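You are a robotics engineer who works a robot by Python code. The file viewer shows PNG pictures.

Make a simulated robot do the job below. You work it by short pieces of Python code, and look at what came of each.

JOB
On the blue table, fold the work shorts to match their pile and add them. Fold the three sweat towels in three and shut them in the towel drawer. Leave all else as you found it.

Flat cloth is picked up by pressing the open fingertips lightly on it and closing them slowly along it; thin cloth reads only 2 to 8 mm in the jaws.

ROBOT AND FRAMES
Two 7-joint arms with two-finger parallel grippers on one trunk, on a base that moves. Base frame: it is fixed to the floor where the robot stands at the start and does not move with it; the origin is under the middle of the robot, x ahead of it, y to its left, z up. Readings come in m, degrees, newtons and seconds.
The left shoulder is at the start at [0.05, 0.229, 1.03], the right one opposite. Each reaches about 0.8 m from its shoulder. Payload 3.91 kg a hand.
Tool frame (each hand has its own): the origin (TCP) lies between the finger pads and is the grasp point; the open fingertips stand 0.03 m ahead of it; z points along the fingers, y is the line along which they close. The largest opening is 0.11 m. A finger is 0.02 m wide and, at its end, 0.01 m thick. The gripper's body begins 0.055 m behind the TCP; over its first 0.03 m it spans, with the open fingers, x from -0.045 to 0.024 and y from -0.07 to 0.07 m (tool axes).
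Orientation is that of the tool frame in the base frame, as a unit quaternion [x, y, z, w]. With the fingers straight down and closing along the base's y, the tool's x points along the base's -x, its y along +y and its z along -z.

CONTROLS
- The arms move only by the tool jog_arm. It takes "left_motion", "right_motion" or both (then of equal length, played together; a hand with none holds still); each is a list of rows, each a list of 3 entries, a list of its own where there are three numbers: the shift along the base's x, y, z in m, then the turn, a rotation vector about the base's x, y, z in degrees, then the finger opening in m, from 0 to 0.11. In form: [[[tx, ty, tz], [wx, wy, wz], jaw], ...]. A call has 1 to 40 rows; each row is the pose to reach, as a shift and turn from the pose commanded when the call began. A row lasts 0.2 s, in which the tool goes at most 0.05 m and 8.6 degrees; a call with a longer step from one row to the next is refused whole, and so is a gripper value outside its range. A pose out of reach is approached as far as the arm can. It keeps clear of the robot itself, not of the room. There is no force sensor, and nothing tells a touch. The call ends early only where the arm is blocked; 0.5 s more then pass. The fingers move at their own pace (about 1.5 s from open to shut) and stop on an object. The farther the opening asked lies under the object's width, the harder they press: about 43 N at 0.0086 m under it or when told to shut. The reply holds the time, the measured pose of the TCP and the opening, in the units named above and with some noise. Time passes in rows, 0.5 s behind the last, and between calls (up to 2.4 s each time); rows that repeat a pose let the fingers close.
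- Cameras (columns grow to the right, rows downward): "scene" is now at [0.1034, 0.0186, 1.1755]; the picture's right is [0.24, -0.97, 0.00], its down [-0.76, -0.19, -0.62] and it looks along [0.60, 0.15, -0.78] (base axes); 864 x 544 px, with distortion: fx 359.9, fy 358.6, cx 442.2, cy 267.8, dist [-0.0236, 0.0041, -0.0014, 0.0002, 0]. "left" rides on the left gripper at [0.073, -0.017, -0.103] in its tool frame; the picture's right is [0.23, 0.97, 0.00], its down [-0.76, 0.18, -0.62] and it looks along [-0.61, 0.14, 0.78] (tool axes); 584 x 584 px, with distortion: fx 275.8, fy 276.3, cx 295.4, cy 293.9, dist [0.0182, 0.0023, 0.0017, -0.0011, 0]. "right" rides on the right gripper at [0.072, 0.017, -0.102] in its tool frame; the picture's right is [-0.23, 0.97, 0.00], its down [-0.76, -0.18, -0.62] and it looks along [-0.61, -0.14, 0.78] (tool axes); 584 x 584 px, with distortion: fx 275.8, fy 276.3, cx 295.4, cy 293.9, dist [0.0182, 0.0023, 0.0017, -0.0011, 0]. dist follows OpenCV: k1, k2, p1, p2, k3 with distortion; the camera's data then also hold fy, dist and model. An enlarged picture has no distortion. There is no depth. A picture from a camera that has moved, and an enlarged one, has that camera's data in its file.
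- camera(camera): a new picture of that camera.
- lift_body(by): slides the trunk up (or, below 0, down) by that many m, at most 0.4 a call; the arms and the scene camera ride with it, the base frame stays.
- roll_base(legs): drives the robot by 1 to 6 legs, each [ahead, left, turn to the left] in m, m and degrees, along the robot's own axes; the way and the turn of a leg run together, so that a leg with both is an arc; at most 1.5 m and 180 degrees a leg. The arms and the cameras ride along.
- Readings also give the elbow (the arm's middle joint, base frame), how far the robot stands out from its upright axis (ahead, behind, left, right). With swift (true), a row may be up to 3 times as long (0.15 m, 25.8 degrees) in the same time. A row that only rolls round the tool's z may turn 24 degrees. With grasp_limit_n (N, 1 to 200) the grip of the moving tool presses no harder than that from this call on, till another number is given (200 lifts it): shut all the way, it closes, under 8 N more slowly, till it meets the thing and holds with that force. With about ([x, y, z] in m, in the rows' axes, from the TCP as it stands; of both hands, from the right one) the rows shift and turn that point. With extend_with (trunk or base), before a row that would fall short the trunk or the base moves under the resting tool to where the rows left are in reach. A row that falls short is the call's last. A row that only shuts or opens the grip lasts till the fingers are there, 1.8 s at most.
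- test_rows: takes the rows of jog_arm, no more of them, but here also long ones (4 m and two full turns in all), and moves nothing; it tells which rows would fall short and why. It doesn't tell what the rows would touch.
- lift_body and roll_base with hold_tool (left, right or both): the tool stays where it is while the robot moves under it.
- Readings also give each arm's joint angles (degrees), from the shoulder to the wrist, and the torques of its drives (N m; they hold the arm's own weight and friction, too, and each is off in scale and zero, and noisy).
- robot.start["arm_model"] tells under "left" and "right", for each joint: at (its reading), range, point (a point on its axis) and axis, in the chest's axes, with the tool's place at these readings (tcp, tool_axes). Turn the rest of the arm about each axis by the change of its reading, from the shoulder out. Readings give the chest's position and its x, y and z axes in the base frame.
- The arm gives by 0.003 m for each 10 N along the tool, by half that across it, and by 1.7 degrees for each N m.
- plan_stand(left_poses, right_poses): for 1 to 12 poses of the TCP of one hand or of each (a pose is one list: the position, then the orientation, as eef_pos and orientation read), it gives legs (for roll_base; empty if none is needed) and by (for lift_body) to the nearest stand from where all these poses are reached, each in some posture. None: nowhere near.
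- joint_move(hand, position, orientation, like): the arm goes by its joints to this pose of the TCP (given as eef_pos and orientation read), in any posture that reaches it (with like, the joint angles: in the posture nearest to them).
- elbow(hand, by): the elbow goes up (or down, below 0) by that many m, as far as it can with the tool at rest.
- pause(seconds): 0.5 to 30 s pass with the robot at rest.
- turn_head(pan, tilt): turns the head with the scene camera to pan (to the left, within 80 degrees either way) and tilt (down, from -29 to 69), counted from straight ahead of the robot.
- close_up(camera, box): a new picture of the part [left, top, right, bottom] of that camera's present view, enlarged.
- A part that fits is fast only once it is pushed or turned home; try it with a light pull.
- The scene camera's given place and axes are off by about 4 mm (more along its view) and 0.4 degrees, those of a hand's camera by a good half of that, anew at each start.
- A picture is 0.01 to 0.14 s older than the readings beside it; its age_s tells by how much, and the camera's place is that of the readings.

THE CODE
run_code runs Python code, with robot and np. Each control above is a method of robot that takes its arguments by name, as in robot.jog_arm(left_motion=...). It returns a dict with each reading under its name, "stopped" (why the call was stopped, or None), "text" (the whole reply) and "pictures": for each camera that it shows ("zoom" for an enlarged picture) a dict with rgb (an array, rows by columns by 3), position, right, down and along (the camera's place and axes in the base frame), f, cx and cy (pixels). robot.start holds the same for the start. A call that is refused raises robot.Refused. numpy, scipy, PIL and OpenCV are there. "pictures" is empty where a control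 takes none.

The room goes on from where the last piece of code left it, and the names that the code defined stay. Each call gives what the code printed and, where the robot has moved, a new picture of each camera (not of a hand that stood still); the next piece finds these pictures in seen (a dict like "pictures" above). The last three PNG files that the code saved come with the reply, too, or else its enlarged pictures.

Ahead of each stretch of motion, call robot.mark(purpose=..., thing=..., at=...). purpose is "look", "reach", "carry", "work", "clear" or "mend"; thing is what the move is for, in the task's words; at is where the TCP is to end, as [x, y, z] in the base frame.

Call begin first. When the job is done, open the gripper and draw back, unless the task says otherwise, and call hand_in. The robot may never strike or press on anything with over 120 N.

Request:
begin()

```text
The code runs in /workdir/runs/start0.
t: 0.0
left_eef_pos: [0.3842, 0.1634, 0.9396]
left_orientation: [0.0, 1.0, 0.004, -0.001]
left_grip_width: 0.11
left_joint angles: [111.3, 45.8, -95.5, 116.4, -72.5, 92.7, -109.7]
left_joint torques: [10.87, -0.62, 5.6, -1.8, 0.04, -0.03, 0.03]
left_elbow: [0.2651, 0.4369, 1.1121]
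right_eef_pos: [0.4655, -0.1181, 0.9452]
right_orientation: [-0.001, 1.0, 0.002, 0.001]
right_grip_width: 0.11
right_joint angles: [92.5, 30.6, -74.3, 94.9, -86.3, 106.5, -115.0]
right_joint torques: [13.25, -0.08, 6.09, -1.16, 0.0, -0.05, -0.06]
right_elbow: [0.3259, -0.3699, 1.0482]
trunk travel left (down, up): [-0.25, 0.253]
robot x, y, heading: [-0.0007, 0.0037, -0.1]
stands out: [0.51, 0.3, 0.5, 0.44]
chest position: [0.0, -0.0002, 1.0301]
chest axes: [[1.0, 0.0, 0.0], [0.0, 1.0, 0.0], [0.0, 0.0, 1.0]]
head pan, tilt: [14.1, 51.5]
at 0 s; pictures: scene, right, left
```

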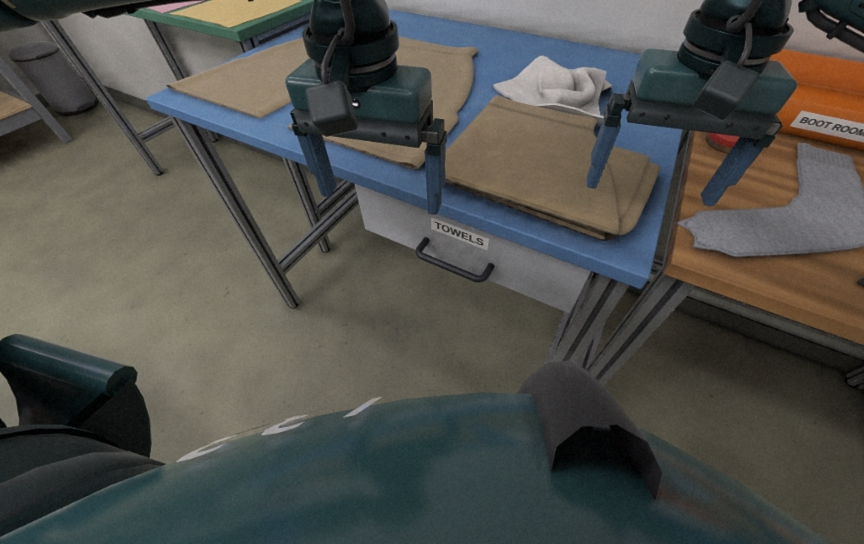

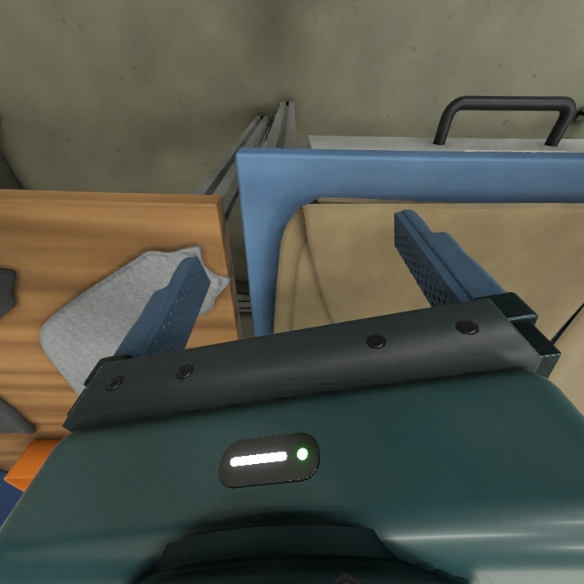

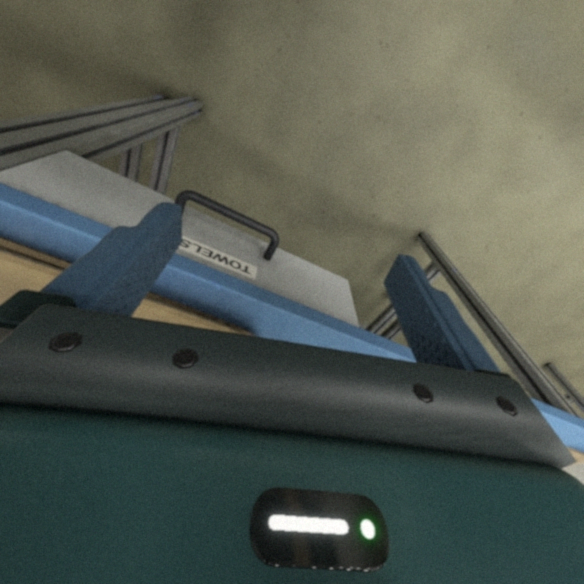

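```python
import json
s=robot.start
print(s.keys())
for k,v in s['pictures'].items():
    print(k,{kk:(vv if kk!='rgb' else vv.shape) for kk,vv in v.items()})
print(s['arm_model'])
r=robot.close_up(camera='scene',box=[130,0,450,200])
from PIL import Image
Image.fromarray(r['pictures']['zoom']['rgb']).save('a.png')
print({kk:(vv if kk!='rgb' else vv.shape) for kk,vv in r['pictures']['zoom'].items()})
r=robot.close_up(camera='scene',box=[400,20,720,260])
Image.fromarray(r['pictures']['zoom']['rgb']).save('b.png')
print(r['text'])
```

```text
dict_keys(['stopped', 'text', 't', 'left_eef_pos', 'left_orientation', 'left_grip_width', 'left_joint angles', 'left_joint torques', 'left_elbow', 'right_eef_pos', 'right_orientation', 'right_grip_width', 'right_joint angles', 'right_joint torques', 'right_elbow', 'trunk travel left (down, up)', 'robot x, y, heading', 'stands out', 'chest position', 'chest axes', 'head pan, tilt', 'pictures', 'arm_model'])
scene {'position': array([0.1034, 0.0186, 1.1755]), 'right': array([ 0.2435, -0.9699,  0.    ]), 'down': array([-0.7586, -0.1905, -0.6231]), 'along': array([ 0.6044,  0.1517, -0.7821]), 'f': 359.9, 'cx': 442.2, 'cy': 267.8, 'fy': 358.6, 'dist': array([-0.0236,  0.0041, -0.0014,  0.0002,  0.    ]), 'model': 'radial', 'age_s': 0.081, 'rgb': (544, 864, 3)}
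right {'position': array([ 0.3933, -0.1015,  1.0469]), 'right': array([0.2258, 0.9742, 0.0037]), 'down': array([ 0.76  , -0.1785,  0.6248]), 'along': array([ 0.6093, -0.1382, -0.7808]), 'f': 275.8, 'cx': 295.4, 'cy': 293.9, 'fy': 276.3, 'dist': array([ 0.0182,  0.0023,  0.0017, -0.0011,  0.    ]), 'model': 'radial', 'age_s': 0.073, 'rgb': (584, 584, 3)}
left {'position': array([0.3114, 0.1452, 1.043 ]), 'right': array([-0.2276,  0.9737,  0.0077]), 'down': array([0.7623, 0.1733, 0.6236]), 'along': array([ 0.6059,  0.1478, -0.7817]), 'f': 275.8, 'cx': 295.4, 'cy': 293.9, 'fy': 276.3, 'dist': array([ 0.0182,  0.0023,  0.0017, -0.0011,  0.    ]), 'model': 'radial', 'age_s': 0.083, 'rgb': (584, 584, 3)}
{'left': {'at': [111.27, 45.82, -95.49, 116.42, -72.46, 92.73, -109.74], 'range': [[-66.0, 170.0], [-23.0, 147.0], [-147.0, 147.0], [2.0, 144.0], [-164.0, 164.0], [-115.0, 115.0], [-172.0, 172.0]], 'point': [[0.05, 0.1646, 0.0], [0.05, 0.229, 0.0], [0.1104, 0.2957, 0.0235], [0.2653, 0.4374, 0.0818], [0.3156, 0.3538, 0.0916], [0.3846, 0.162, 0.0997], [0.3845, 0.1624, 0.0447]], 'axis': [[0.0, -1.0, 0.0], [-0.3627, 0.0, 0.9319], [-0.6495, -0.7171, -0.2528], [0.2971, 0.0667, -0.9525], [-0.3379, 0.9404, -0.0396], [0.9411, 0.3382, 0.0008], [0.002, -0.0078, 1.0]], 'slides': [False, False, False, False, False, False, False], 'tcp': [0.3842, 0.1635, -0.0903], 'tool_axes': [[-1.0, -0.0005, 0.002], [-0.0005, 1.0, 0.0078], [-0.002, 0.0078, -1.0]]}, 'right': {'at': [92.53, 30.64, -74.26, 94.86, -86.29, 106.53, -115.03], 'range': [[-66.0, 170.0], [-23.0, 147.0], [-147.0, 147.0], [2.0, 144.0], [-164.0, 164.0], [-115.0, 115.0], [-172.0, 172.0]], 'point': [[0.05, -0.1646, 0.0], [0.05, -0.229, 0.0], [0.1299, -0.2764, 0.0035], [0.326, -0.3704, 0.0176], [0.3827, -0.2958, 0.0466], [0.465, -0.1187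, 0.1054], [0.4651, -0.1185, 0.0504]], 'axis': [[0.0, -1.0, 0.0], [0.0441, 0.0, -0.999], [0.8595, -0.5097, 0.038], [-0.1806, -0.2333, 0.9555], [0.4035, 0.8683, 0.2883], [-0.9068, 0.4216, -0.0008], [0.0023, 0.0032, -1.0]], 'slides': [False, False, False, False, False, False, False], 'tcp': [0.4655, -0.1181, -0.0846], 'tool_axes': [[-1.0, -0.0016, -0.0023], [-0.0016, 1.0, 0.0032], [0.0023, 0.0032, -1.0]]}}
{'position': array([0.1034, 0.0186, 1.1755]), 'right': array([ 0.2435, -0.9699,  0.    ]), 'down': array([-0.7586, -0.1905, -0.6231]), 'along': array([ 0.6044,  0.1517, -0.7821]), 'f': 949.0, 'cx': 842.9, 'cy': 723.3, 'age_s': 0.081, 'rgb': (544, 864, 3)}
2.22 times; it has an f, cx and cy of its own
at 0 s; pictures: a.png, b.png
```

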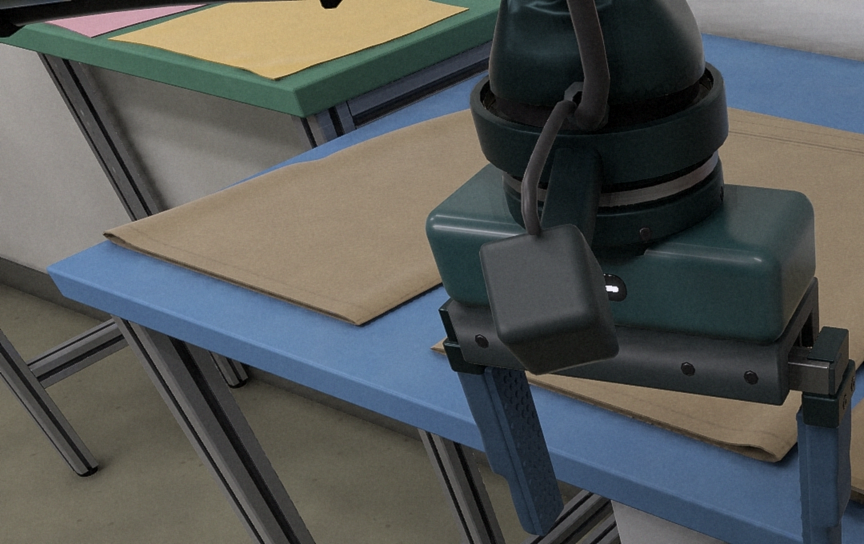

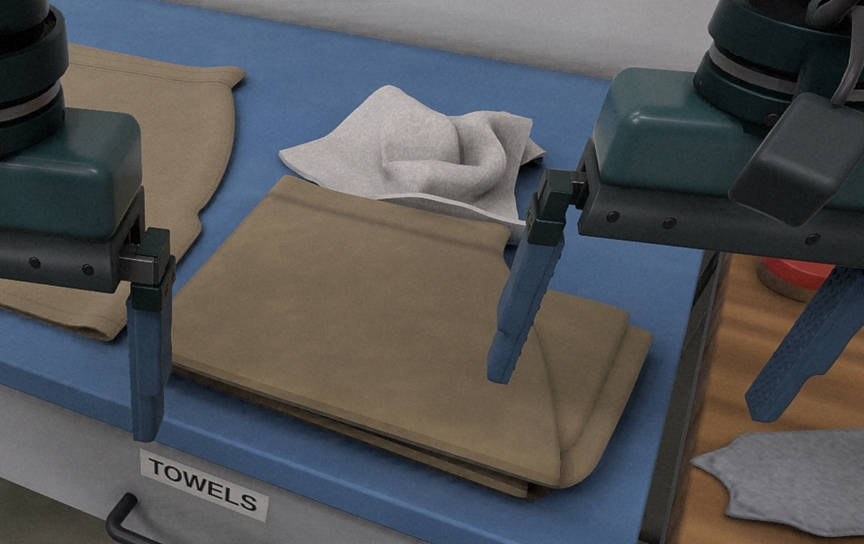

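```python
import cv2
from scipy.spatial.transform import Rotation as R
def ray(c,u,v):
    if 'dist' in c and c.get('dist') is not None:
        K=np.array([[c['f'],0,c['cx']],[0,c.get('fy',c['f']),c['cy']],[0,0,1.]])
        p=cv2.undistortPoints(np.array([[[u,v]]],float),K,np.array(c['dist'],float))[0,0]
    else:
        p=[(u-c['cx'])/c['f'],(v-c['cy'])/c.get('fy',c['f'])]
    d=np.array(c['along'])+p[0]*np.array(c['right'])+p[1]*np.array(c['down'])
    return np.array(c['position']),d/np.linalg.norm(d)
def onz(c,u,v,z):
    o,d=ray(c,u,v); return o+d*(z-o[2])/d[2]
def proj(c,P):
    P=np.atleast_2d(np.array(P,float))-np.array(c['position'])
    q=np.stack([P@c['right'],P@c['down'],P@c['along']],1)
    x=q[:,0]/q[:,2];y=q[:,1]/q[:,2]
    if 'dist' in c and c.get('dist') is not None:
        k1,k2,p1,p2,k3=c['dist'];r2=x*x+y*y
        f=1+k1*r2+k2*r2*r2+k3*r2**3
        x,y=x*f+2*p1*x*y+p2*(r2+2*x*x),y*f+p1*(r2+2*y*y)+2*p2*x*y
    return np.stack([c['f']*x+c['cx'],c.get('fy',c['f'])*y+c['cy']],1)
def tri(obs):
    A=np.zeros((3,3));b=np.zeros(3)
    rs=[ray(*o) for o in obs]
    for o,d in rs:
        M=np.eye(3)-np.outer(d,d);A+=M;b+=M@o
    P=np.linalg.solve(A,b)
    return P,[float(np.linalg.norm(np.cross(P-o,d))) for o,d in rs]
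def save(c,name): Image.fromarray(c['rgb']).save(name)
def zoom(cam,box,name=None):
    c=robot.close_up(camera=cam,box=box)['pictures']['zoom']
    if name: save(c,name)
    return c
def ortho(c,z,x0,x1,y0,y1,name=None,res=0.001,grid=0.05):
    # top view: up = +x, left = +y
    H=int(round((x1-x0)/res));W=int(round((y1-y0)/res))
    xs=x1-np.arange(H)*res; ys=y1-np.arange(W)*res
    X,Y=np.meshgrid(xs,ys,indexing='ij')
    P=np.stack([X.ravel(),Y.ravel(),np.full(X.size,z)],1)
    uv=proj(c,P).astype(np.float32)
    bad=((P-c['position'])@c['along'])<0.02
    uv[bad]=-100
    im=cv2.remap(c['rgb'],uv[:,0].reshape(H,W),uv[:,1].reshape(H,W),cv2.INTER_CUBIC)
    if grid:
        ov=im.copy()
        for x in np.arange(np.ceil(x0/grid)*grid,x1,grid):
            r_=int(round((x1-x)/res)); cv2.line(ov,(0,r_),(W,r_),(255,255,255),1)
        for y in np.arange(np.ceil(y0/grid)*grid,y1,grid):
            c_=int(round((y1-y)/res)); cv2.line(ov,(c_,0),(c_,H),(255,255,255),1)
        im=cv2.addWeighted(im,0.8,ov,0.2,0)
        for x in np.arange(np.ceil(x0/grid)*grid,x1,grid):
            r_=int(round((x1-x)/res)); cv2.putText(im,'%.2f'%x,(2,r_-2),0,0.38,(255,255,0),1)
        for y in np.arange(np.ceil(y0/grid)*grid,y1,grid):
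            c_=int(round((y1-y)/res)); cv2.putText(im,'%.2f'%y,(c_+1,12),0,0.38,(255,255,0),1)
    if name: Image.fromarray(im).save(name)
    return im
S0=s['pictures']
print(tri([(S0['scene'],643,281),(S0['right'],237,152)]))
print(tri([(S0['scene'],419,250),(S0['right'],564,101),(S0['left'],277,233)]))
print(tri([(S0['scene'],483,279),(S0['right'],455,101),(S0['left'],183,195)]))
robot.mark(purpose='look',thing='sweat towels',at=[0.3842,0.1634,0.9396])
r=robot.turn_head(pan=55,tilt=25)
print(r['text'])
S1=r['pictures']
```

```text
(array([ 0.4295333 , -0.16005874,  0.80784888]), [0.004038208872435251, 0.004038208872435389])
(array([0.48028284, 0.15695005, 0.71158754]), [0.007805591809758681, 0.004128894343038289, 0.0067414522797718335])
(array([0.45031103, 0.04327053, 0.71814917]), [0.004273331634508361, 0.0025440667835548818, 0.0025584282104484115])
t: 1.5
left_eef_pos: [0.3842, 0.1634, 0.9396]
left_orientation: [0.0, 1.0, 0.004, -0.001]
left_grip_width: 0.11
left_joint angles: [111.3, 45.8, -95.5, 116.4, -72.5, 92.7, -109.7]
left_joint torques: [10.83, -0.59, 5.34, -1.72, 0.05, -0.03, 0.01]
left_elbow: [0.2651, 0.4369, 1.1121]
right_eef_pos: [0.4655, -0.1181, 0.9452]
right_orientation: [-0.001, 1.0, 0.002, 0.001]
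right_grip_width: 0.11
right_joint angles: [92.5, 30.6, -74.3, 94.9, -86.3, 106.5, -115.0]
right_joint torques: [13.75, -0.2, 6.21, -1.12, 0.03, -0.05, -0.05]
right_elbow: [0.3259, -0.3699, 1.0482]
trunk travel left (down, up): [-0.25, 0.253]
robot x, y, heading: [-0.0007, 0.0037, -0.1]
stands out: [0.51, 0.3, 0.5, 0.44]
chest position: [0.0, -0.0002, 1.0301]
chest axes: [[1.0, 0.0, 0.0], [0.0, 1.0, 0.0], [0.0, 0.0, 1.0]]
head pan, tilt: [55.1, 25.0]
at 1 s; pictures: scene
```

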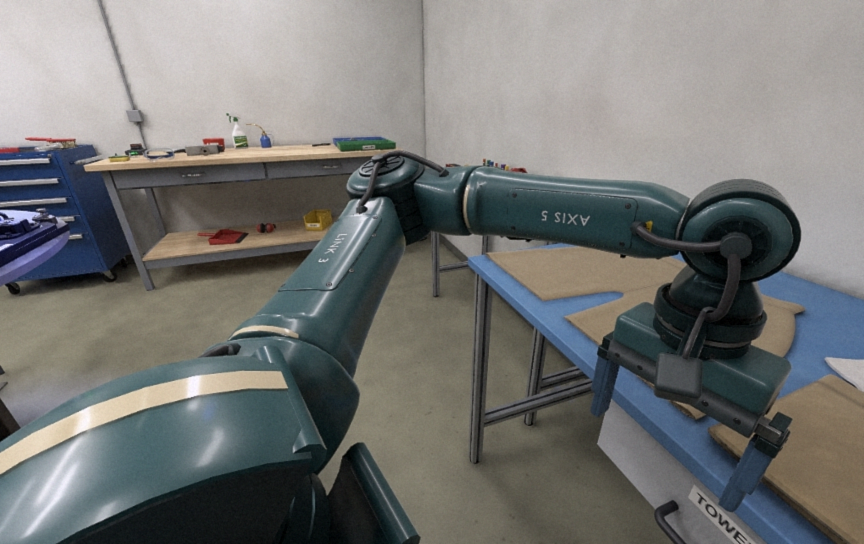

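```python
r=robot.turn_head(pan=-35,tilt=32)
S2=r['pictures']
im=ortho(S0['scene'],0.81,0.3,1.3,-0.4,1.3,'a.png',res=0.0015,grid=0.1)
```

```text
at 4 s; pictures: scene, a.png
```

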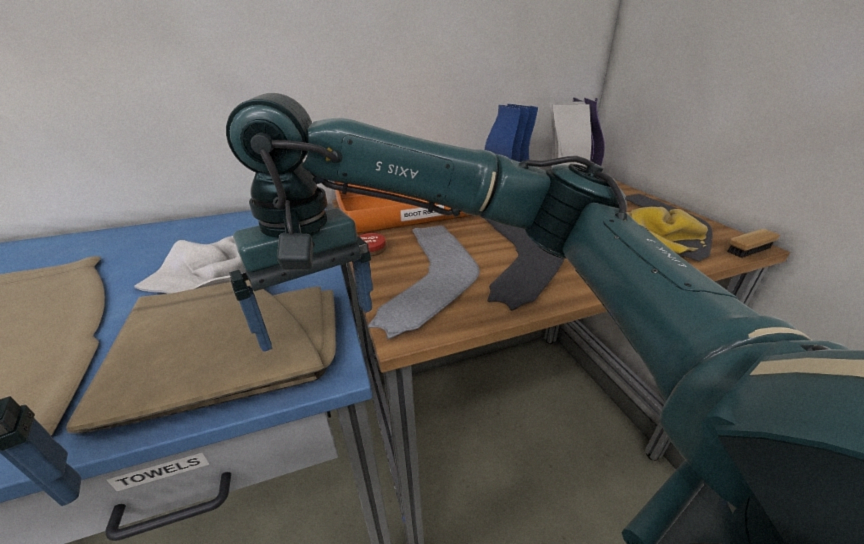

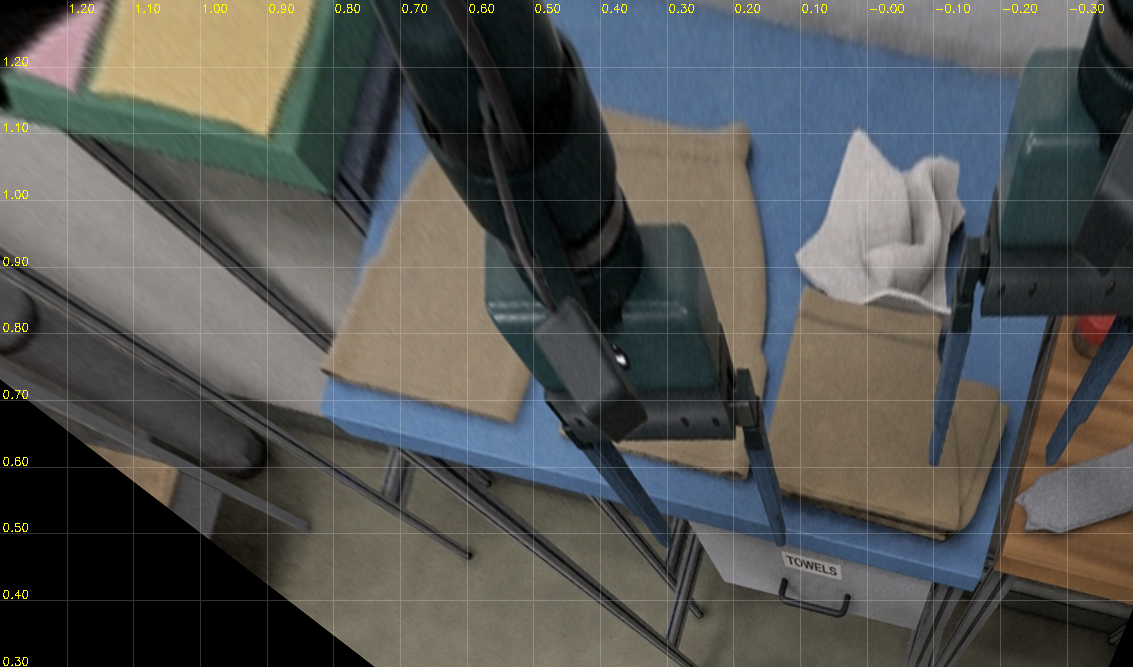

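```python
z1=zoom('scene',[440,80,820,320],'a.png')
z2=zoom('scene',[40,200,420,440],'b.png')
z3=zoom('right',[200,80,584,340],'c.png')
print(S2['scene']['position'])
```

```text
Traceback (most recent call last):
  File "code4", line 5, in <module>
    print(S2['scene']['position'])
          ~~^^^^^^^^^
KeyError: 'scene'
at 4 s; pictures: a.png, b.png, c.png
```

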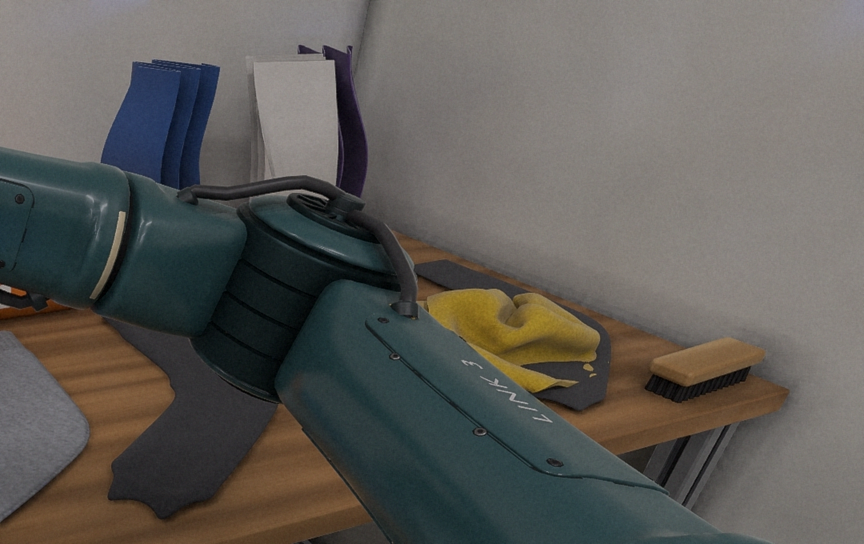

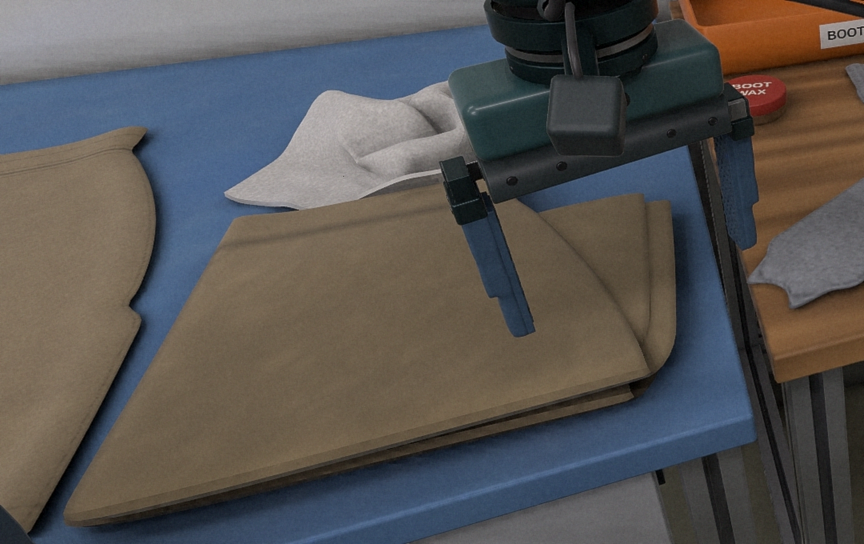

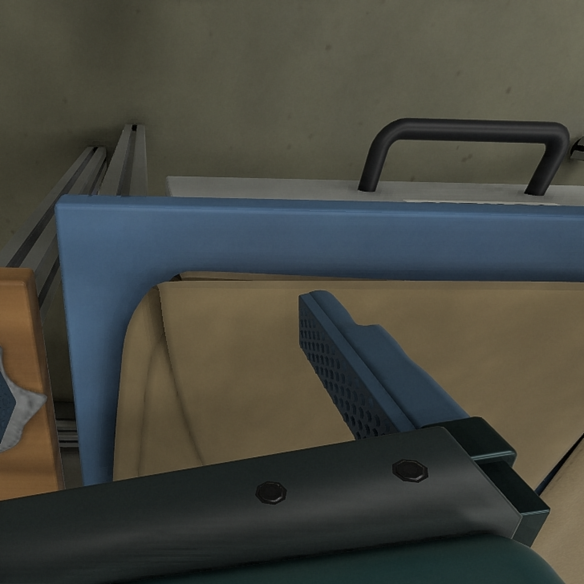

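```python
S2=seen if 'scene' in seen else None
Sc=robot.camera(camera='scene')['pictures']['scene']
print(Sc['position'])
print('corner top',tri([(z2,753,415),(z3,58,205)]))
print('pile top corner',tri([(z2,648,374),(z3,160,286)]))
for z in (0.78,0.80,0.82):
    print(z,onz(z2,753,415,z),onz(z3,58,205,z))
z4=zoom('scene',[290,340,400,420],'a.png')
z5=zoom('right',[220,130,340,250],'b.png')
```

```text
[ 0.1036 -0.0518  1.204 ]
corner top (array([ 0.43369802, -0.15951026,  0.7992305 ]), [0.0013272882010688391, 0.0013272882010688012])
pile top corner (array([ 0.47893387, -0.11351407,  0.82517128]), [0.0003213196857304055, 0.0003213196857304509])
0.78 [ 0.44953799 -0.16606316  0.78      ] [ 0.43687209 -0.16255002  0.78      ]
0.8 [ 0.43322016 -0.16067339  0.8       ] [ 0.43360704 -0.15797527  0.8       ]
0.82 [ 0.41690233 -0.15528362  0.82      ] [ 0.43034199 -0.15340052  0.82      ]
at 4 s; pictures: a.png, b.png
```

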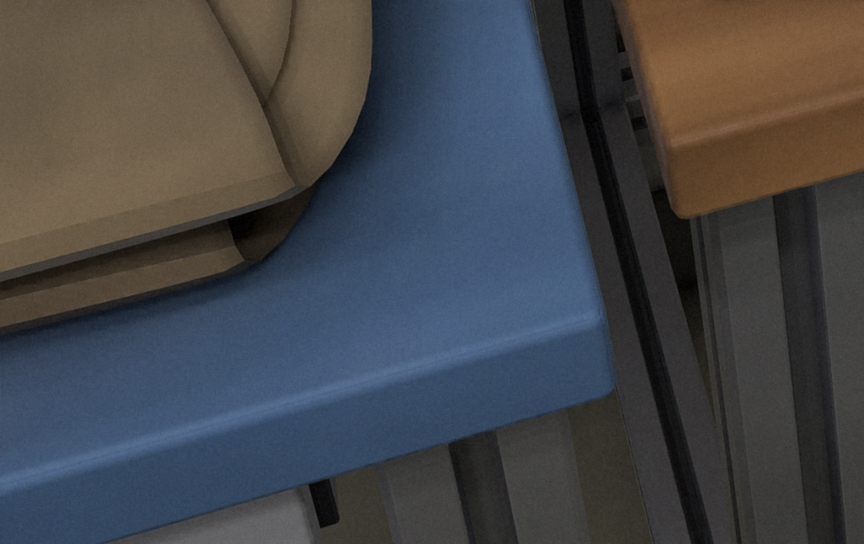

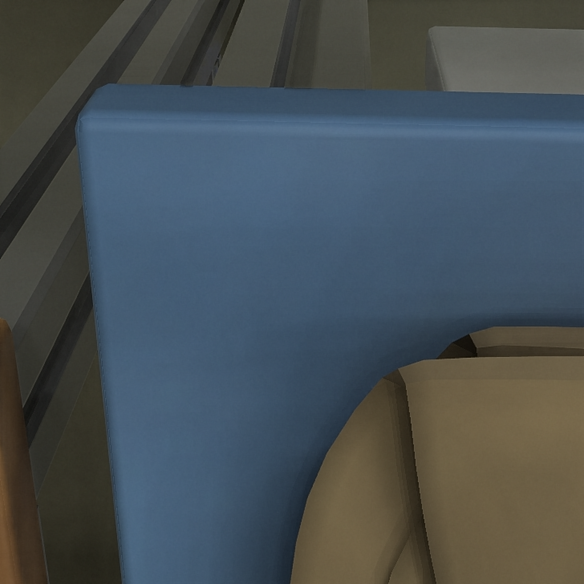

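```python
ZT=0.80
c=S0['scene']
for nm,p in dict(FL=(148,98),FR=(646,281),hemL=(167,86),hemL2=(260,118),hemR1=(293,128),hemR2=(421,168),waistR=(478,49),back1=(400,11),back2=(640,53)).items():
    print(nm,onz(c,*p,ZT).round(3))
print('edge', onz(Sc,0,489,ZT),onz(Sc,371,382,ZT))
print('back', onz(Sc,0,243,ZT),onz(Sc,230,213,ZT))
AM=s['arm_model']
def fk(side,q):
    m=AM[side];Rm=np.eye(3);t=np.zeros(3);pts=[];axs=[]
    for i in range(7):
        p=np.array(m['point'][i]);a=np.array(m['axis'][i]);a=a/np.linalg.norm(a)
        pts.append(Rm@p+t);axs.append(Rm@a)
        Ri=R.from_rotvec(a*np.radians(q[i]-m['at'][i])).as_matrix()
        t=Rm@(p-Ri@p)+t;Rm=Rm@Ri
    return Rm@np.array(m['tcp'])+t, Rm@np.array(m['tool_axes']).T, np.array(pts), np.array(axs)
for side in('left','right'):
    p,Rm,pts,ax=fk(side,AM[side]['at'])
    print(np.linalg.norm(pts[3]-pts[1]),np.linalg.norm(pts[5]-pts[3]),np.linalg.norm(p-pts[5]))
    best=max((np.linalg.norm((lambda o:o[2][5]-o[2][1])(fk(side,AM[side]['at'][:3]+[e]+AM[side]['at'][4:]))),e) for e in range(2,60,2));print(best)
```

```text
FL [0.7   0.836 0.8  ]
FR [ 0.437 -0.172  0.8  ]
hemL [0.758 0.835 0.8  ]
hemL2 [0.681 0.544 0.8  ]
hemR1 [0.662 0.459 0.8  ]
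hemR2 [0.598 0.18  0.8  ]
waistR [1.132 0.18  0.8  ]
back1 [1.374 0.476 0.8  ]
back2 [ 1.216 -0.234  0.8  ]
edge [0.53335362 0.23139359 0.8       ] [ 0.44055989 -0.16478104  0.8       ]
back [1.34047078 0.40205664 0.8       ] [ 1.21343904 -0.09567939  0.8       ]
0.3106056824979221 0.300662701378139 0.19000634199941854
(np.float64(0.6112631048629129), 8)
0.31061184781009243 0.3006372066128875 0.19000160525637672
(np.float64(0.6112434781207399), 8)
at 4 s; pictures: none, as the robot has not moved
```

```python
for z in (0,0.2,0.4,0.6):
    print(z,[onz(S0['left'],u,0,z).round(2)[:2] for u in (0,150,295,450,583)],[onz(S0['right'],u,0,z).round(2)[:2] for u in (0,150,295,450,583)])
for p in [(294,307),(326,251),(160,174)]: print(onz(S0['scene'],*p,0))
print(onz(S0['right'],288,102,0),onz(S0['left'],197,105,0),onz(S0['left'],422,235,0))
```

```text
0 [array([ 0.36, -0.6 ]), array([ 0.26, -0.24]), array([0.17, 0.12]), array([0.08, 0.51]), array([0.01, 0.84])] [array([ 0.1, -0.8]), array([ 0.18, -0.43]), array([ 0.26, -0.07]), array([0.35, 0.32]), array([0.44, 0.65])]
0.2 [array([ 0.35, -0.46]), array([ 0.27, -0.17]), array([0.2 , 0.13]), array([0.13, 0.44]), array([0.07, 0.71])] [array([ 0.16, -0.67]), array([ 0.22, -0.37]), array([ 0.28, -0.07]), array([0.36, 0.24]), array([0.43, 0.51])]
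0.4 [array([ 0.34, -0.32]), array([ 0.28, -0.09]), array([0.23, 0.13]), array([0.17, 0.37]), array([0.13, 0.58])] [array([ 0.21, -0.53]), array([ 0.26, -0.31]), array([ 0.31, -0.08]), array([0.37, 0.16]), array([0.42, 0.37])]
0.6 [array([ 0.33, -0.17]), array([ 0.29, -0.02]), array([0.25, 0.13]), array([0.21, 0.3 ]), array([0.18, 0.44])] [array([ 0.27, -0.4 ]), array([ 0.3 , -0.24]), array([ 0.34, -0.09]), array([0.38, 0.08]), array([0.41, 0.22])]
[0.68395972 0.75375534 0.        ]
[0.9794016  0.75950822 0.        ]
[1.26712665 1.8722971  0.        ]
[ 0.46114887 -0.13637338  0.        ] [ 0.45771412 -0.12528735  0.        ] [0.69992455 0.78265011 0.        ]
at 4 s; pictures: none, as the robot has not moved
```

```python
TH=np.radians(-14.0)
TO=np.array([0.434,-0.160])
Nv=np.array([np.cos(TH),np.sin(TH)]);Ev=np.array([-np.sin(TH),np.cos(TH)])
def T2B(v,u,z): # v inward, u to the left
    p=TO+v*Nv+u*Ev; return np.array([p[0],p[1],z])
def B2T(P):
    d=np.array(P[:2])-TO; return np.array([d@Nv,d@Ev,P[2]])
def tcam(c):
    Rz=np.array([[Nv[0],Nv[1],0],[Ev[0],Ev[1],0],[0,0,1]])
    d=dict(c);d['position']=B2T(c['position'])
    for k in('right','down','along'): d[k]=Rz@np.array(c[k])
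    return d
ortho(tcam(z2),0.825,-0.05,0.55,-0.08,0.52,'a.png',res=0.0007)
zz=zoom('scene',[60,260,360,450],'b.png')
ortho(tcam(S1['scene']) if 'scene' in S1 else tcam(S0['scene']),0.803,-0.05,0.85,0.2,1.2,'c.png',res=0.001)
```

```text
at 4 s; pictures: a.png, b.png, c.png
```

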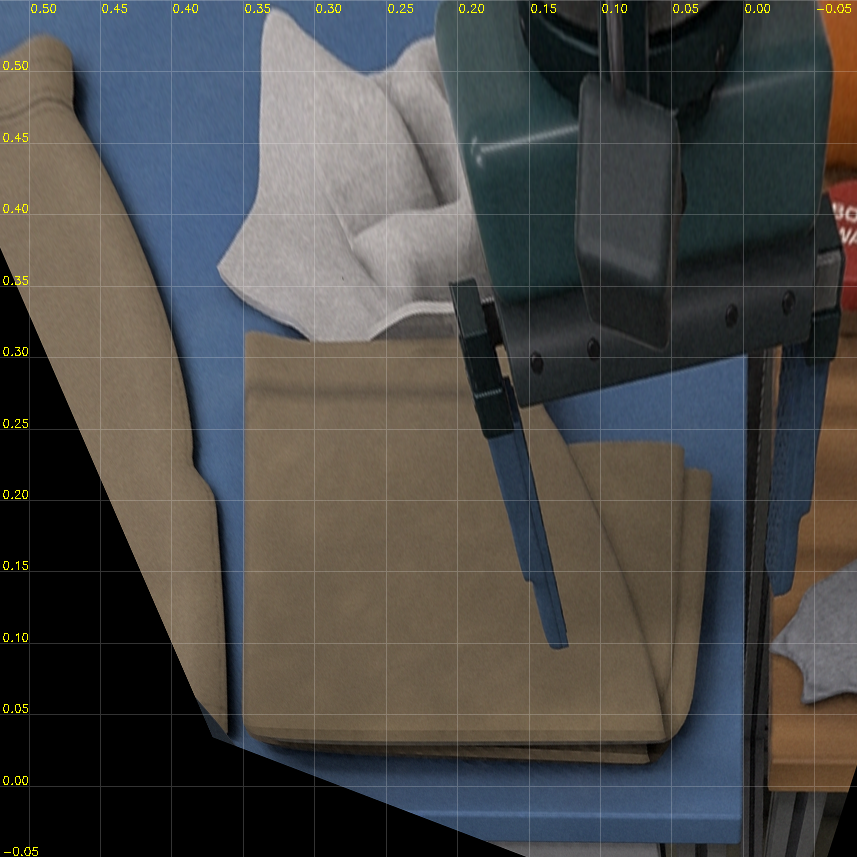

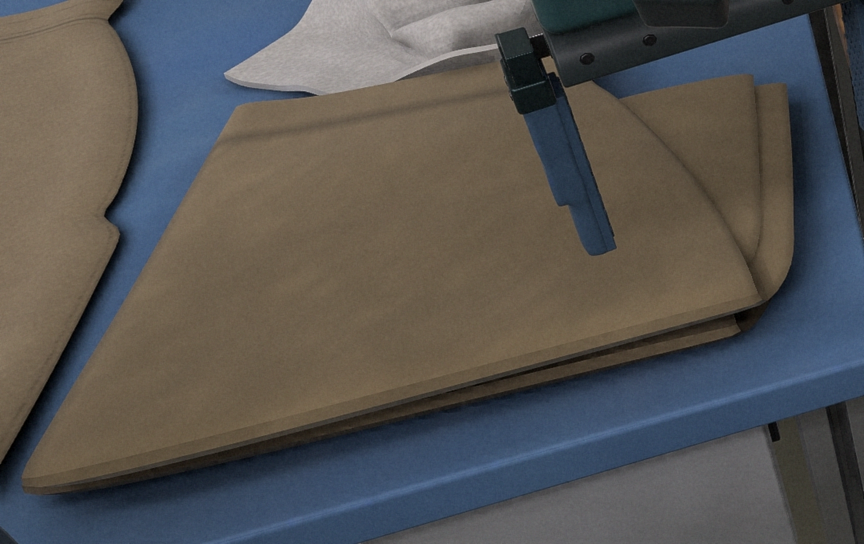

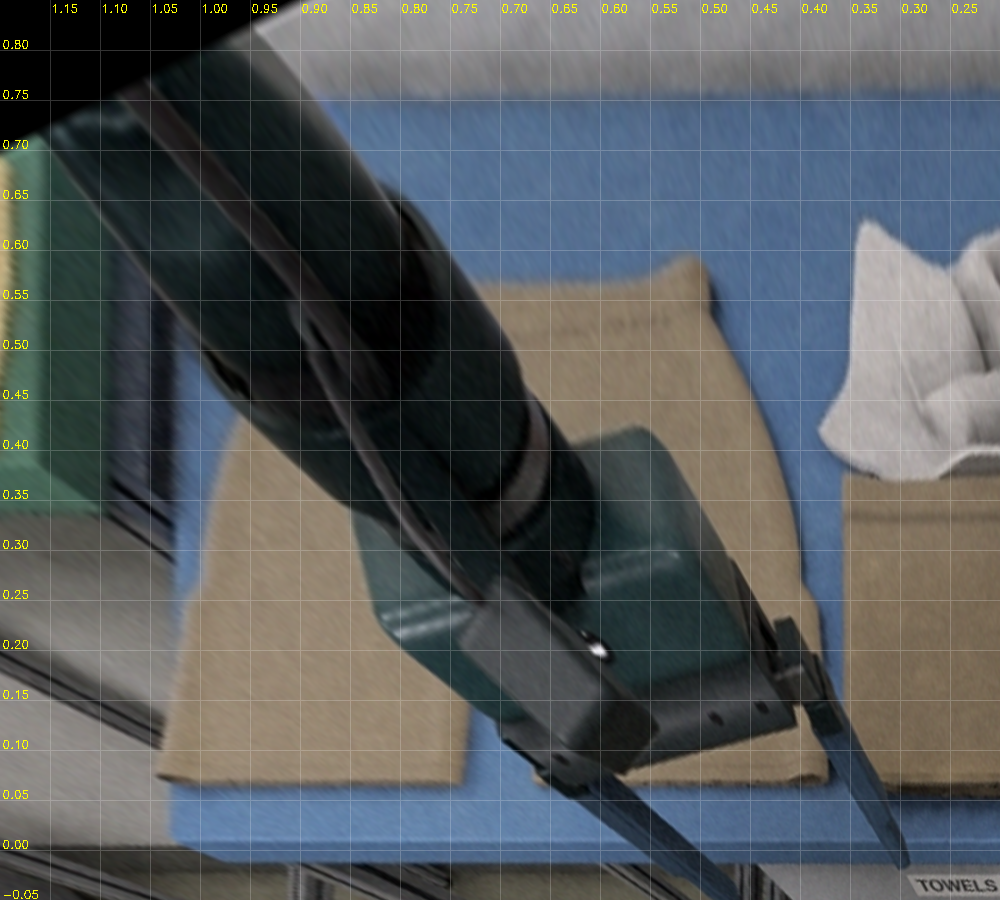

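```python
from scipy.optimize import least_squares
def ik(side,p,Rm,q0,w=0.002):
    lo,hi=np.array(AM[side]['range']).T
    q0=np.clip(np.array(q0,float),lo+1.01,hi-1.01)
    def f(q):
        pp,RR,_,_=fk(side,q)
        return np.r_[(pp-p),0.2*R.from_matrix(RR@Rm.T).as_rotvec(),w*np.radians(q-q0)]
    r=least_squares(f,q0,bounds=(lo+1,hi-1),max_nfev=60,x_scale=50.)
    e=f(r.x)
    return r.x,np.linalg.norm(e[:3]),np.degrees(np.linalg.norm(e[3:6])/0.2)
RD=np.array([[-1,0,0],[0,1,0],[0,0,-1.]])
def Rz(a): return R.from_euler('z',a,degrees=True).as_matrix()
def Ry(a): return R.from_euler('y',a,degrees=True).as_matrix()
def Rx(a): return R.from_euler('x',a,degrees=True).as_matrix()
def toolT(yaw=0,tilt=0,lean=0):
    # in table frame; tilt>0: fingers point to the yaw direction; lean>0: fingers point to +u (left)
    return Rx(lean)@Rz(yaw)@Ry(-tilt)@RD
def tochest(st,p,Rm):
    v,u,phi,h=st
    return Rz(-phi)@(np.array(p)-[v,u,h]),Rz(-phi)@Rm
def caps(side,q):
    p,Rm,pts,ax=fk(side,q)
    z=Rm[:,2];y=Rm[:,1];x=Rm[:,0]
    return [(pts[1],pts[3],0.055),(pts[3],pts[5],0.048),(pts[5],p-0.09*z,0.05),(p-0.08*z-0.045*y,p-0.08*z+0.045*y,0.035),(p-0.1*z+0.07*x,p-0.1*z+0.075*x,0.025),(p-0.05*z,p+0.02*z,0.015)]
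def segd(a,b,c,d):
    t=np.linspace(0,1,12)[:,None];A=a+(b-a)*t;B=c+(d-c)*t
    return np.min(np.linalg.norm(A[:,None]-B[None],axis=2))
def clear(ql,qr):
    return min(segd(a,b,c,d)-r1-r2 for a,b,r1 in caps('left',ql) for c,d,r2 in caps('right',qr))
def ev(st,L,Rr,ql=None,qr=None):
    ql,e1,a1=ik('left',*tochest(st,*L),AM['left']['at'] if ql is None else ql)
    qr,e2,a2=ik('right',*tochest(st,*Rr),AM['right']['at'] if qr is None else qr)
    return ql,qr,round(e1,3),round(e2,3),round(clear(ql,qr),3)
np.set_printoptions(precision=3,suppress=True,linewidth=160)
import time;t0=time.time()
for d in (0.24,0.30):
  for phi in (30,45,60):
    for h in (1.03,1.15):
      out=[]
      for u0 in (0.65,0.8):
        o=ev((-d,u0,phi,h),([0.11,1.0,0.83],toolT(0,15)),([0.50,0.885,0.83],toolT(0,30)))
        out.append(o[2:])
      for u0 in (0.2,0.3,0.4):
        o=ev((-d,u0,phi,h),([0.11,0.41,0.84],toolT(0,30)),([0.50,0.525,0.84],toolT(0,40)))
        out.append(o[2:])
      print(d,phi,h,[tuple(float(a) for a in o) for o in out])
print(time.time()-t0)
```

```text
0.24 30 1.03 [(0.0, 0.015, 0.192), (0.0, 0.0, 0.227), (0.0, 0.043, 0.069), (0.0, 0.0, 0.054), (0.0, 0.0, 0.065)]
0.24 30 1.15 [(0.0, 0.028, 0.205), (0.0, 0.0, 0.229), (0.0, 0.061, 0.1), (0.0, 0.013, 0.063), (0.0, 0.0, 0.087)]
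0.24 45 1.03 [(0.0, 0.0, 0.237), (0.0, 0.0, 0.232), (0.0, 0.004, 0.065), (0.0, 0.0, 0.103), (0.001, 0.0, 0.039)]
0.24 45 1.15 [(0.0, 0.0, 0.234), (0.0, 0.0, 0.245), (0.0, 0.018, 0.094), (0.0, 0.0, 0.127), (0.0, 0.0, 0.084)]
0.24 60 1.03 [(0.0, 0.0, 0.245), (0.0, 0.0, 0.178), (0.0, 0.0, 0.127), (0.0, 0.0, 0.077), (0.034, 0.0, 0.036)]
0.24 60 1.15 [(0.0, 0.0, 0.245), (0.0, 0.0, 0.208), (0.0, 0.0, 0.153), (0.0, 0.0, 0.116), (0.016, 0.0, 0.08)]
0.3 30 1.03 [(0.0, 0.045, 0.181), (0.0, 0.0, 0.169), (0.0, 0.075, 0.051), (0.0, 0.029, 0.02), (0.0, 0.0, 0.016)]
0.3 30 1.15 [(0.0, 0.062, 0.194), (0.0, 0.009, 0.157), (0.0, 0.095, 0.083), (0.0, 0.047, 0.043), (0.0, 0.008, 0.009)]
0.3 45 1.03 [(0.0, 0.008, 0.177), (0.0, 0.0, 0.216), (0.0, 0.032, 0.047), (0.0, 0.0, 0.061), (0.013, 0.0, 0.053)]
0.3 45 1.15 [(0.0, 0.021, 0.193), (0.0, 0.0, 0.22), (0.0, 0.048, 0.077), (0.0, 0.005, 0.041), (0.007, 0.0, 0.074)]
0.3 60 1.03 [(0.003, 0.0, 0.228), (0.004, 0.0, 0.195), (0.0, 0.0, 0.07), (0.012, 0.0, 0.082), (0.054, 0.0, 0.065)]
0.3 60 1.15 [(0.005, 0.0, 0.227), (0.006, 0.0, 0.215), (0.0, 0.009, 0.064), (0.007, 0.0, 0.103), (0.041, 0.0, 0.104)]
5.231573820114136
at 4 s; pictures: none, as the robot has not moved
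```

```python
from scipy.spatial.transform import Slerp
ST={'r':r}
def upd(r):
    if 'left_eef_pos' in r: ST['r']=r
    return r
def pose(side):
    r=ST['r'];return np.array(r[side+'_eef_pos'],float),R.from_quat(r[side+'_orientation']).as_matrix()
JAW={'left':0.11,'right':0.11}
CMD={'left':None,'right':None}
def cur(side):
    return CMD[side] if CMD[side] is not None else pose(side)
def mkrows(paths,step=0.04,astep=7.5,smooth=0):
    # paths: side -> list of (pos,Rm,jaw) in the base frame, equal lengths
    sides=list(paths);n=len(paths[sides[0]])
    W={sd:[(cur(sd)[0],cur(sd)[1],JAW[sd])]+[(np.array(p,float),Rm,j) for p,Rm,j in paths[sd]] for sd in sides}
    steps=step if isinstance(step,(list,tuple)) else [step]*n
    cost=[]
    for i in range(n):
        c=1e-3
        for sd in sides:
            a,b=W[sd][i],W[sd][i+1]
            c=max(c,np.linalg.norm(b[0]-a[0])/steps[i],np.degrees(R.from_matrix(b[1]@a[1].T).magnitude())/astep)
        cost.append(c)
    cum=np.r_[0,np.cumsum(cost)];N=int(np.ceil(cum[-1]-1e-6));ts=np.linspace(0,cum[-1],N+1)
    out={}
    for sd in sides:
        P=np.array([w[0] for w in W[sd]]);sl=Slerp(cum,R.from_matrix(np.array([w[1] for w in W[sd]])))
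        pp=np.stack([np.interp(ts,cum,P[:,k]) for k in range(3)],1)
        for _ in range(smooth): pp[1:-1]=0.25*pp[:-2]+0.5*pp[1:-1]+0.25*pp[2:]
        jj=np.interp(ts,cum,[w[2] for w in W[sd]]);rr=sl(np.clip(ts,0,cum[-1]))
        R0=R.from_matrix(W[sd][0][1])
        out[sd+'_motion']=[[[float(x) for x in pp[k]-P[0]],[float(x) for x in (rr[k]*R0.inv()).as_rotvec(degrees=True)],float(np.clip(jj[k],0,0.11))] for k in range(1,N+1)]
    return out
def brief(r):
    print('t',r['t'],'stopped',r['stopped'],'base',r['robot x, y, heading'],'chest z',r['chest position'][2],'out',r['stands out'])
    for sd in('left','right'):
        print(' ',sd,'T',B2T(r[sd+'_eef_pos']).round(4),'w',r[sd+'_grip_width'],'q',r[sd+'_joint angles'],'tq',r[sd+'_joint torques'])
def go(left=None,right=None,step=0.04,astep=7.5,smooth=0,test=False,**kw):
    paths={k:v for k,v in(('left',left),('right',right)) if v}
    rows=mkrows(paths,step,astep,smooth)
    if test:
        r=robot.test_rows(**rows);print(r['text']);return r
    r=upd(robot.jog_arm(**rows,**kw))
    for sd in paths:
        JAW[sd]=paths[sd][-1][2]
        CMD[sd]=(np.array(paths[sd][-1][0],float),paths[sd][-1][1]) if not r['stopped'] else None
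    brief(r)
    if r['stopped']: print(r['text'])
    return r
def roll(legs,**kw):
    r=upd(robot.roll_base(legs=[[float(x) for x in l] for l in legs],**kw));CMD['left']=CMD['right']=None;brief(r);return r
def lift(by,**kw):
    r=upd(robot.lift_body(by=float(by),**kw));CMD['left']=CMD['right']=None;brief(r);return r
def head(p,t): return upd(robot.turn_head(pan=float(p),tilt=float(t)))
def cam(n,name=None):
    c=robot.camera(camera=n)['pictures'][n]
    if name: save(c,name)
    return c
def baseT():
    x,y,h=ST['r']['robot x, y, heading'];p=B2T([x,y,0]);return np.array([p[0],p[1],h-np.degrees(TH)])
def TP(v,u,z,Rm,j): return (T2B(v,u,z),Rz(np.degrees(TH))@Rm,j)
print(baseT())
robot.mark(purpose='look',thing='work shorts',at=[0.38,0.2,0.97])
r=go(left=[([0.38,0.20,0.97],Ry(17)@RD,0.08)],right=[([0.42,-0.40,0.98],Rz(-30)@RD,0.08)])
```

```text
[-0.461  0.054 13.9  ]
t 5.6 stopped None base [-0.0007, 0.0037, -0.1] chest z 1.0296 out [0.49, 0.3, 0.5, 0.58]
  left T [-0.14   0.336  0.97 ] w 0.08 q [111.0, 47.1, -94.3, 104.5, -58.4, 105.6, -119.1] tq [11.36, -0.44, 5.28, -1.92, 0.18, 0.23, -0.06]
  right T [ 0.044 -0.236  0.98 ] w 0.08 q [104.5, 71.2, -82.2, 97.9, -82.1, 110.6, -121.8] tq [8.83, -2.66, 5.82, -1.68, -0.07, -0.01, -0.08]
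at 6 s; pictures: scene, right, left
```

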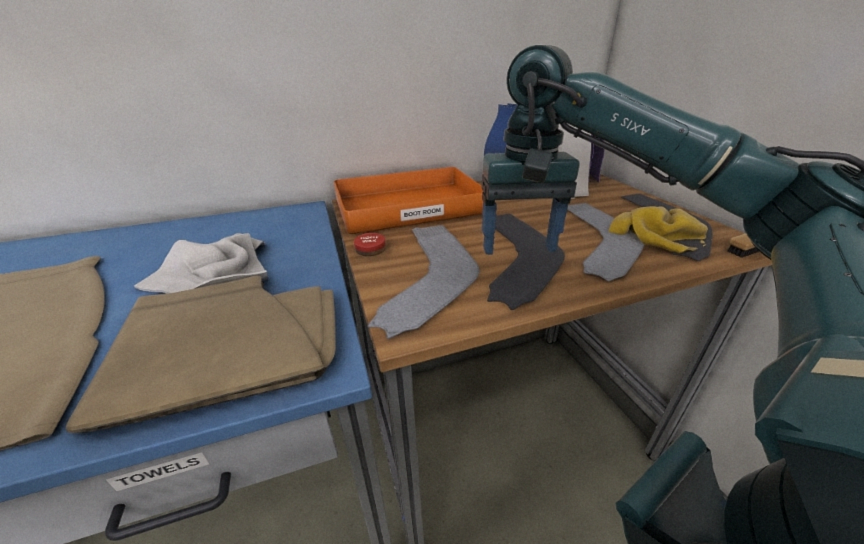

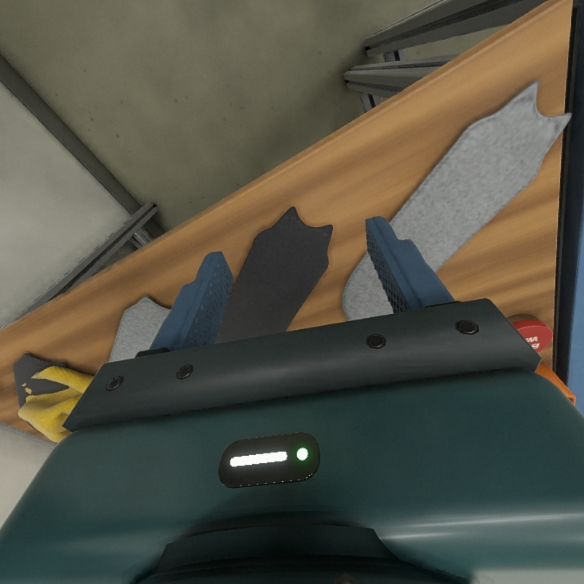

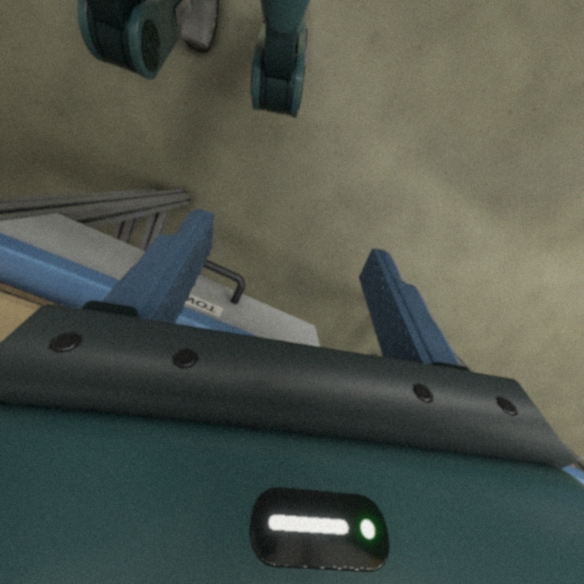

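```python
L=seen['left'];Sp=seen['scene']
for p in [(278,114),(150,75),(200,50)]:
    print(p,[onz(L,*p,z).round(2) for z in (0,0.2,0.35,0.5,0.65)])
zl=zoom('left',[50,0,330,200],'a.png')
zp=zoom('scene',[50,210,390,450],'b.png')
ortho(tcam(zp),0.825,-0.05,0.7,-0.08,0.52,'c.png',res=0.0008)
```

```text
(278, 114) [array([0.13, 0.15, 0.  ]), array([0.17, 0.15, 0.2 ]), array([0.2 , 0.16, 0.35]), array([0.23, 0.16, 0.5 ]), array([0.26, 0.17, 0.65])]
(150, 75) [array([ 0.13, -0.26,  0.  ]), array([ 0.16, -0.18,  0.2 ]), array([ 0.19, -0.12,  0.35]), array([ 0.22, -0.06,  0.5 ]), array([0.25, 0.  , 0.65])]
(200, 50) [array([ 0.03, -0.12,  0.  ]), array([ 0.08, -0.06,  0.2 ]), array([ 0.13, -0.02,  0.35]), array([0.17, 0.02, 0.5 ]), array([0.21, 0.06, 0.65])]
at 6 s; pictures: a.png, b.png, c.png
```

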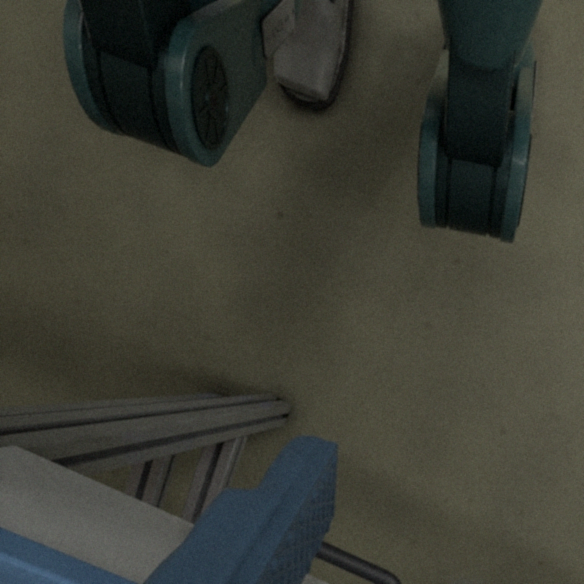

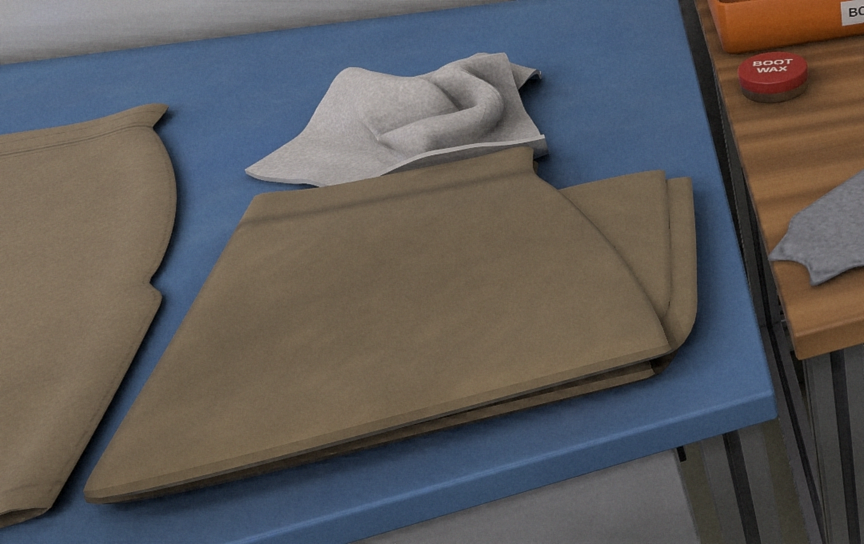

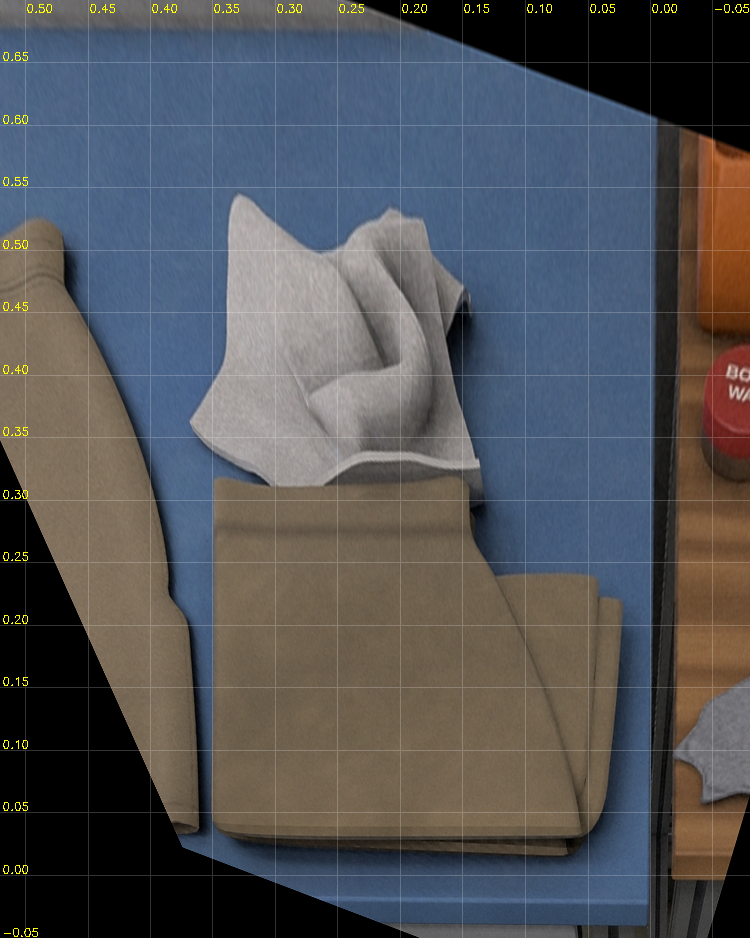

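```python
def legto(v,u,phi=None,frm=None):
    b=baseT() if frm is None else frm
    phi=b[2] if phi is None else phi
    d=Rz(-b[2])[:2,:2]@np.array([v-b[0],u-b[1]]);a=np.radians(phi-b[2])
    if abs(a)>1e-4:   # way and turn run together: an arc
        M=np.array([[np.sin(a),-(1-np.cos(a))],[1-np.cos(a),np.sin(a)]])/a
        d=np.linalg.solve(M,d)
    return [d[0],d[1],np.degrees(a)]
robot.mark(purpose='reach',thing='work shorts',at=[float(x) for x in T2B(0.11,1.0,0.95)])
lift(0.13,hold_tool='both')
head(-14,44)
r=roll([legto(-0.36,0.70)])
print(baseT())
A=cam('scene')
ortho(tcam(A),0.803,-0.05,0.8,0.2,1.2,'c.png',res=0.001)
```

```text
t 8.0 stopped None base [-0.0007, 0.0037, -0.1] chest z 1.1577 out [0.49, 0.3, 0.51, 0.58]
  left T [-0.139  0.336  0.969] w 0.08 q [99.3, 48.3, -102.8, 109.1, -71.4, 91.1, -121.1] tq [12.1, 0.37, 5.87, -0.38, 0.28, 0.09, 0.03]
  right T [ 0.045 -0.236  0.979] w 0.08 q [93.0, 75.6, -91.4, 103.9, -89.1, 91.3, -121.9] tq [8.73, -0.1, 6.17, -0.83, 0.13, -0.09, -0.04]
t 14.8 stopped None base [0.2479, 0.5979, -0.0] chest z 1.1576 out [0.49, 0.3, 0.51, 0.58]
  left T [-0.044  0.977  0.97 ] w 0.08 q [99.4, 48.3, -102.7, 109.1, -71.3, 91.1, -121.1] tq [11.67, -0.39, 5.75, -0.62, 0.3, 0.15, 0.02]
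  right T [0.14  0.405 0.98 ] w 0.08 q [93.1, 75.6, -91.3, 103.9, -89.0, 91.4, -121.9] tq [8.72, -0.36, 6.33, -1.03, 0.01, -0.04, -0.03]
[-0.364  0.69  14.   ]
at 15 s; pictures: scene, right, left, c.png
```

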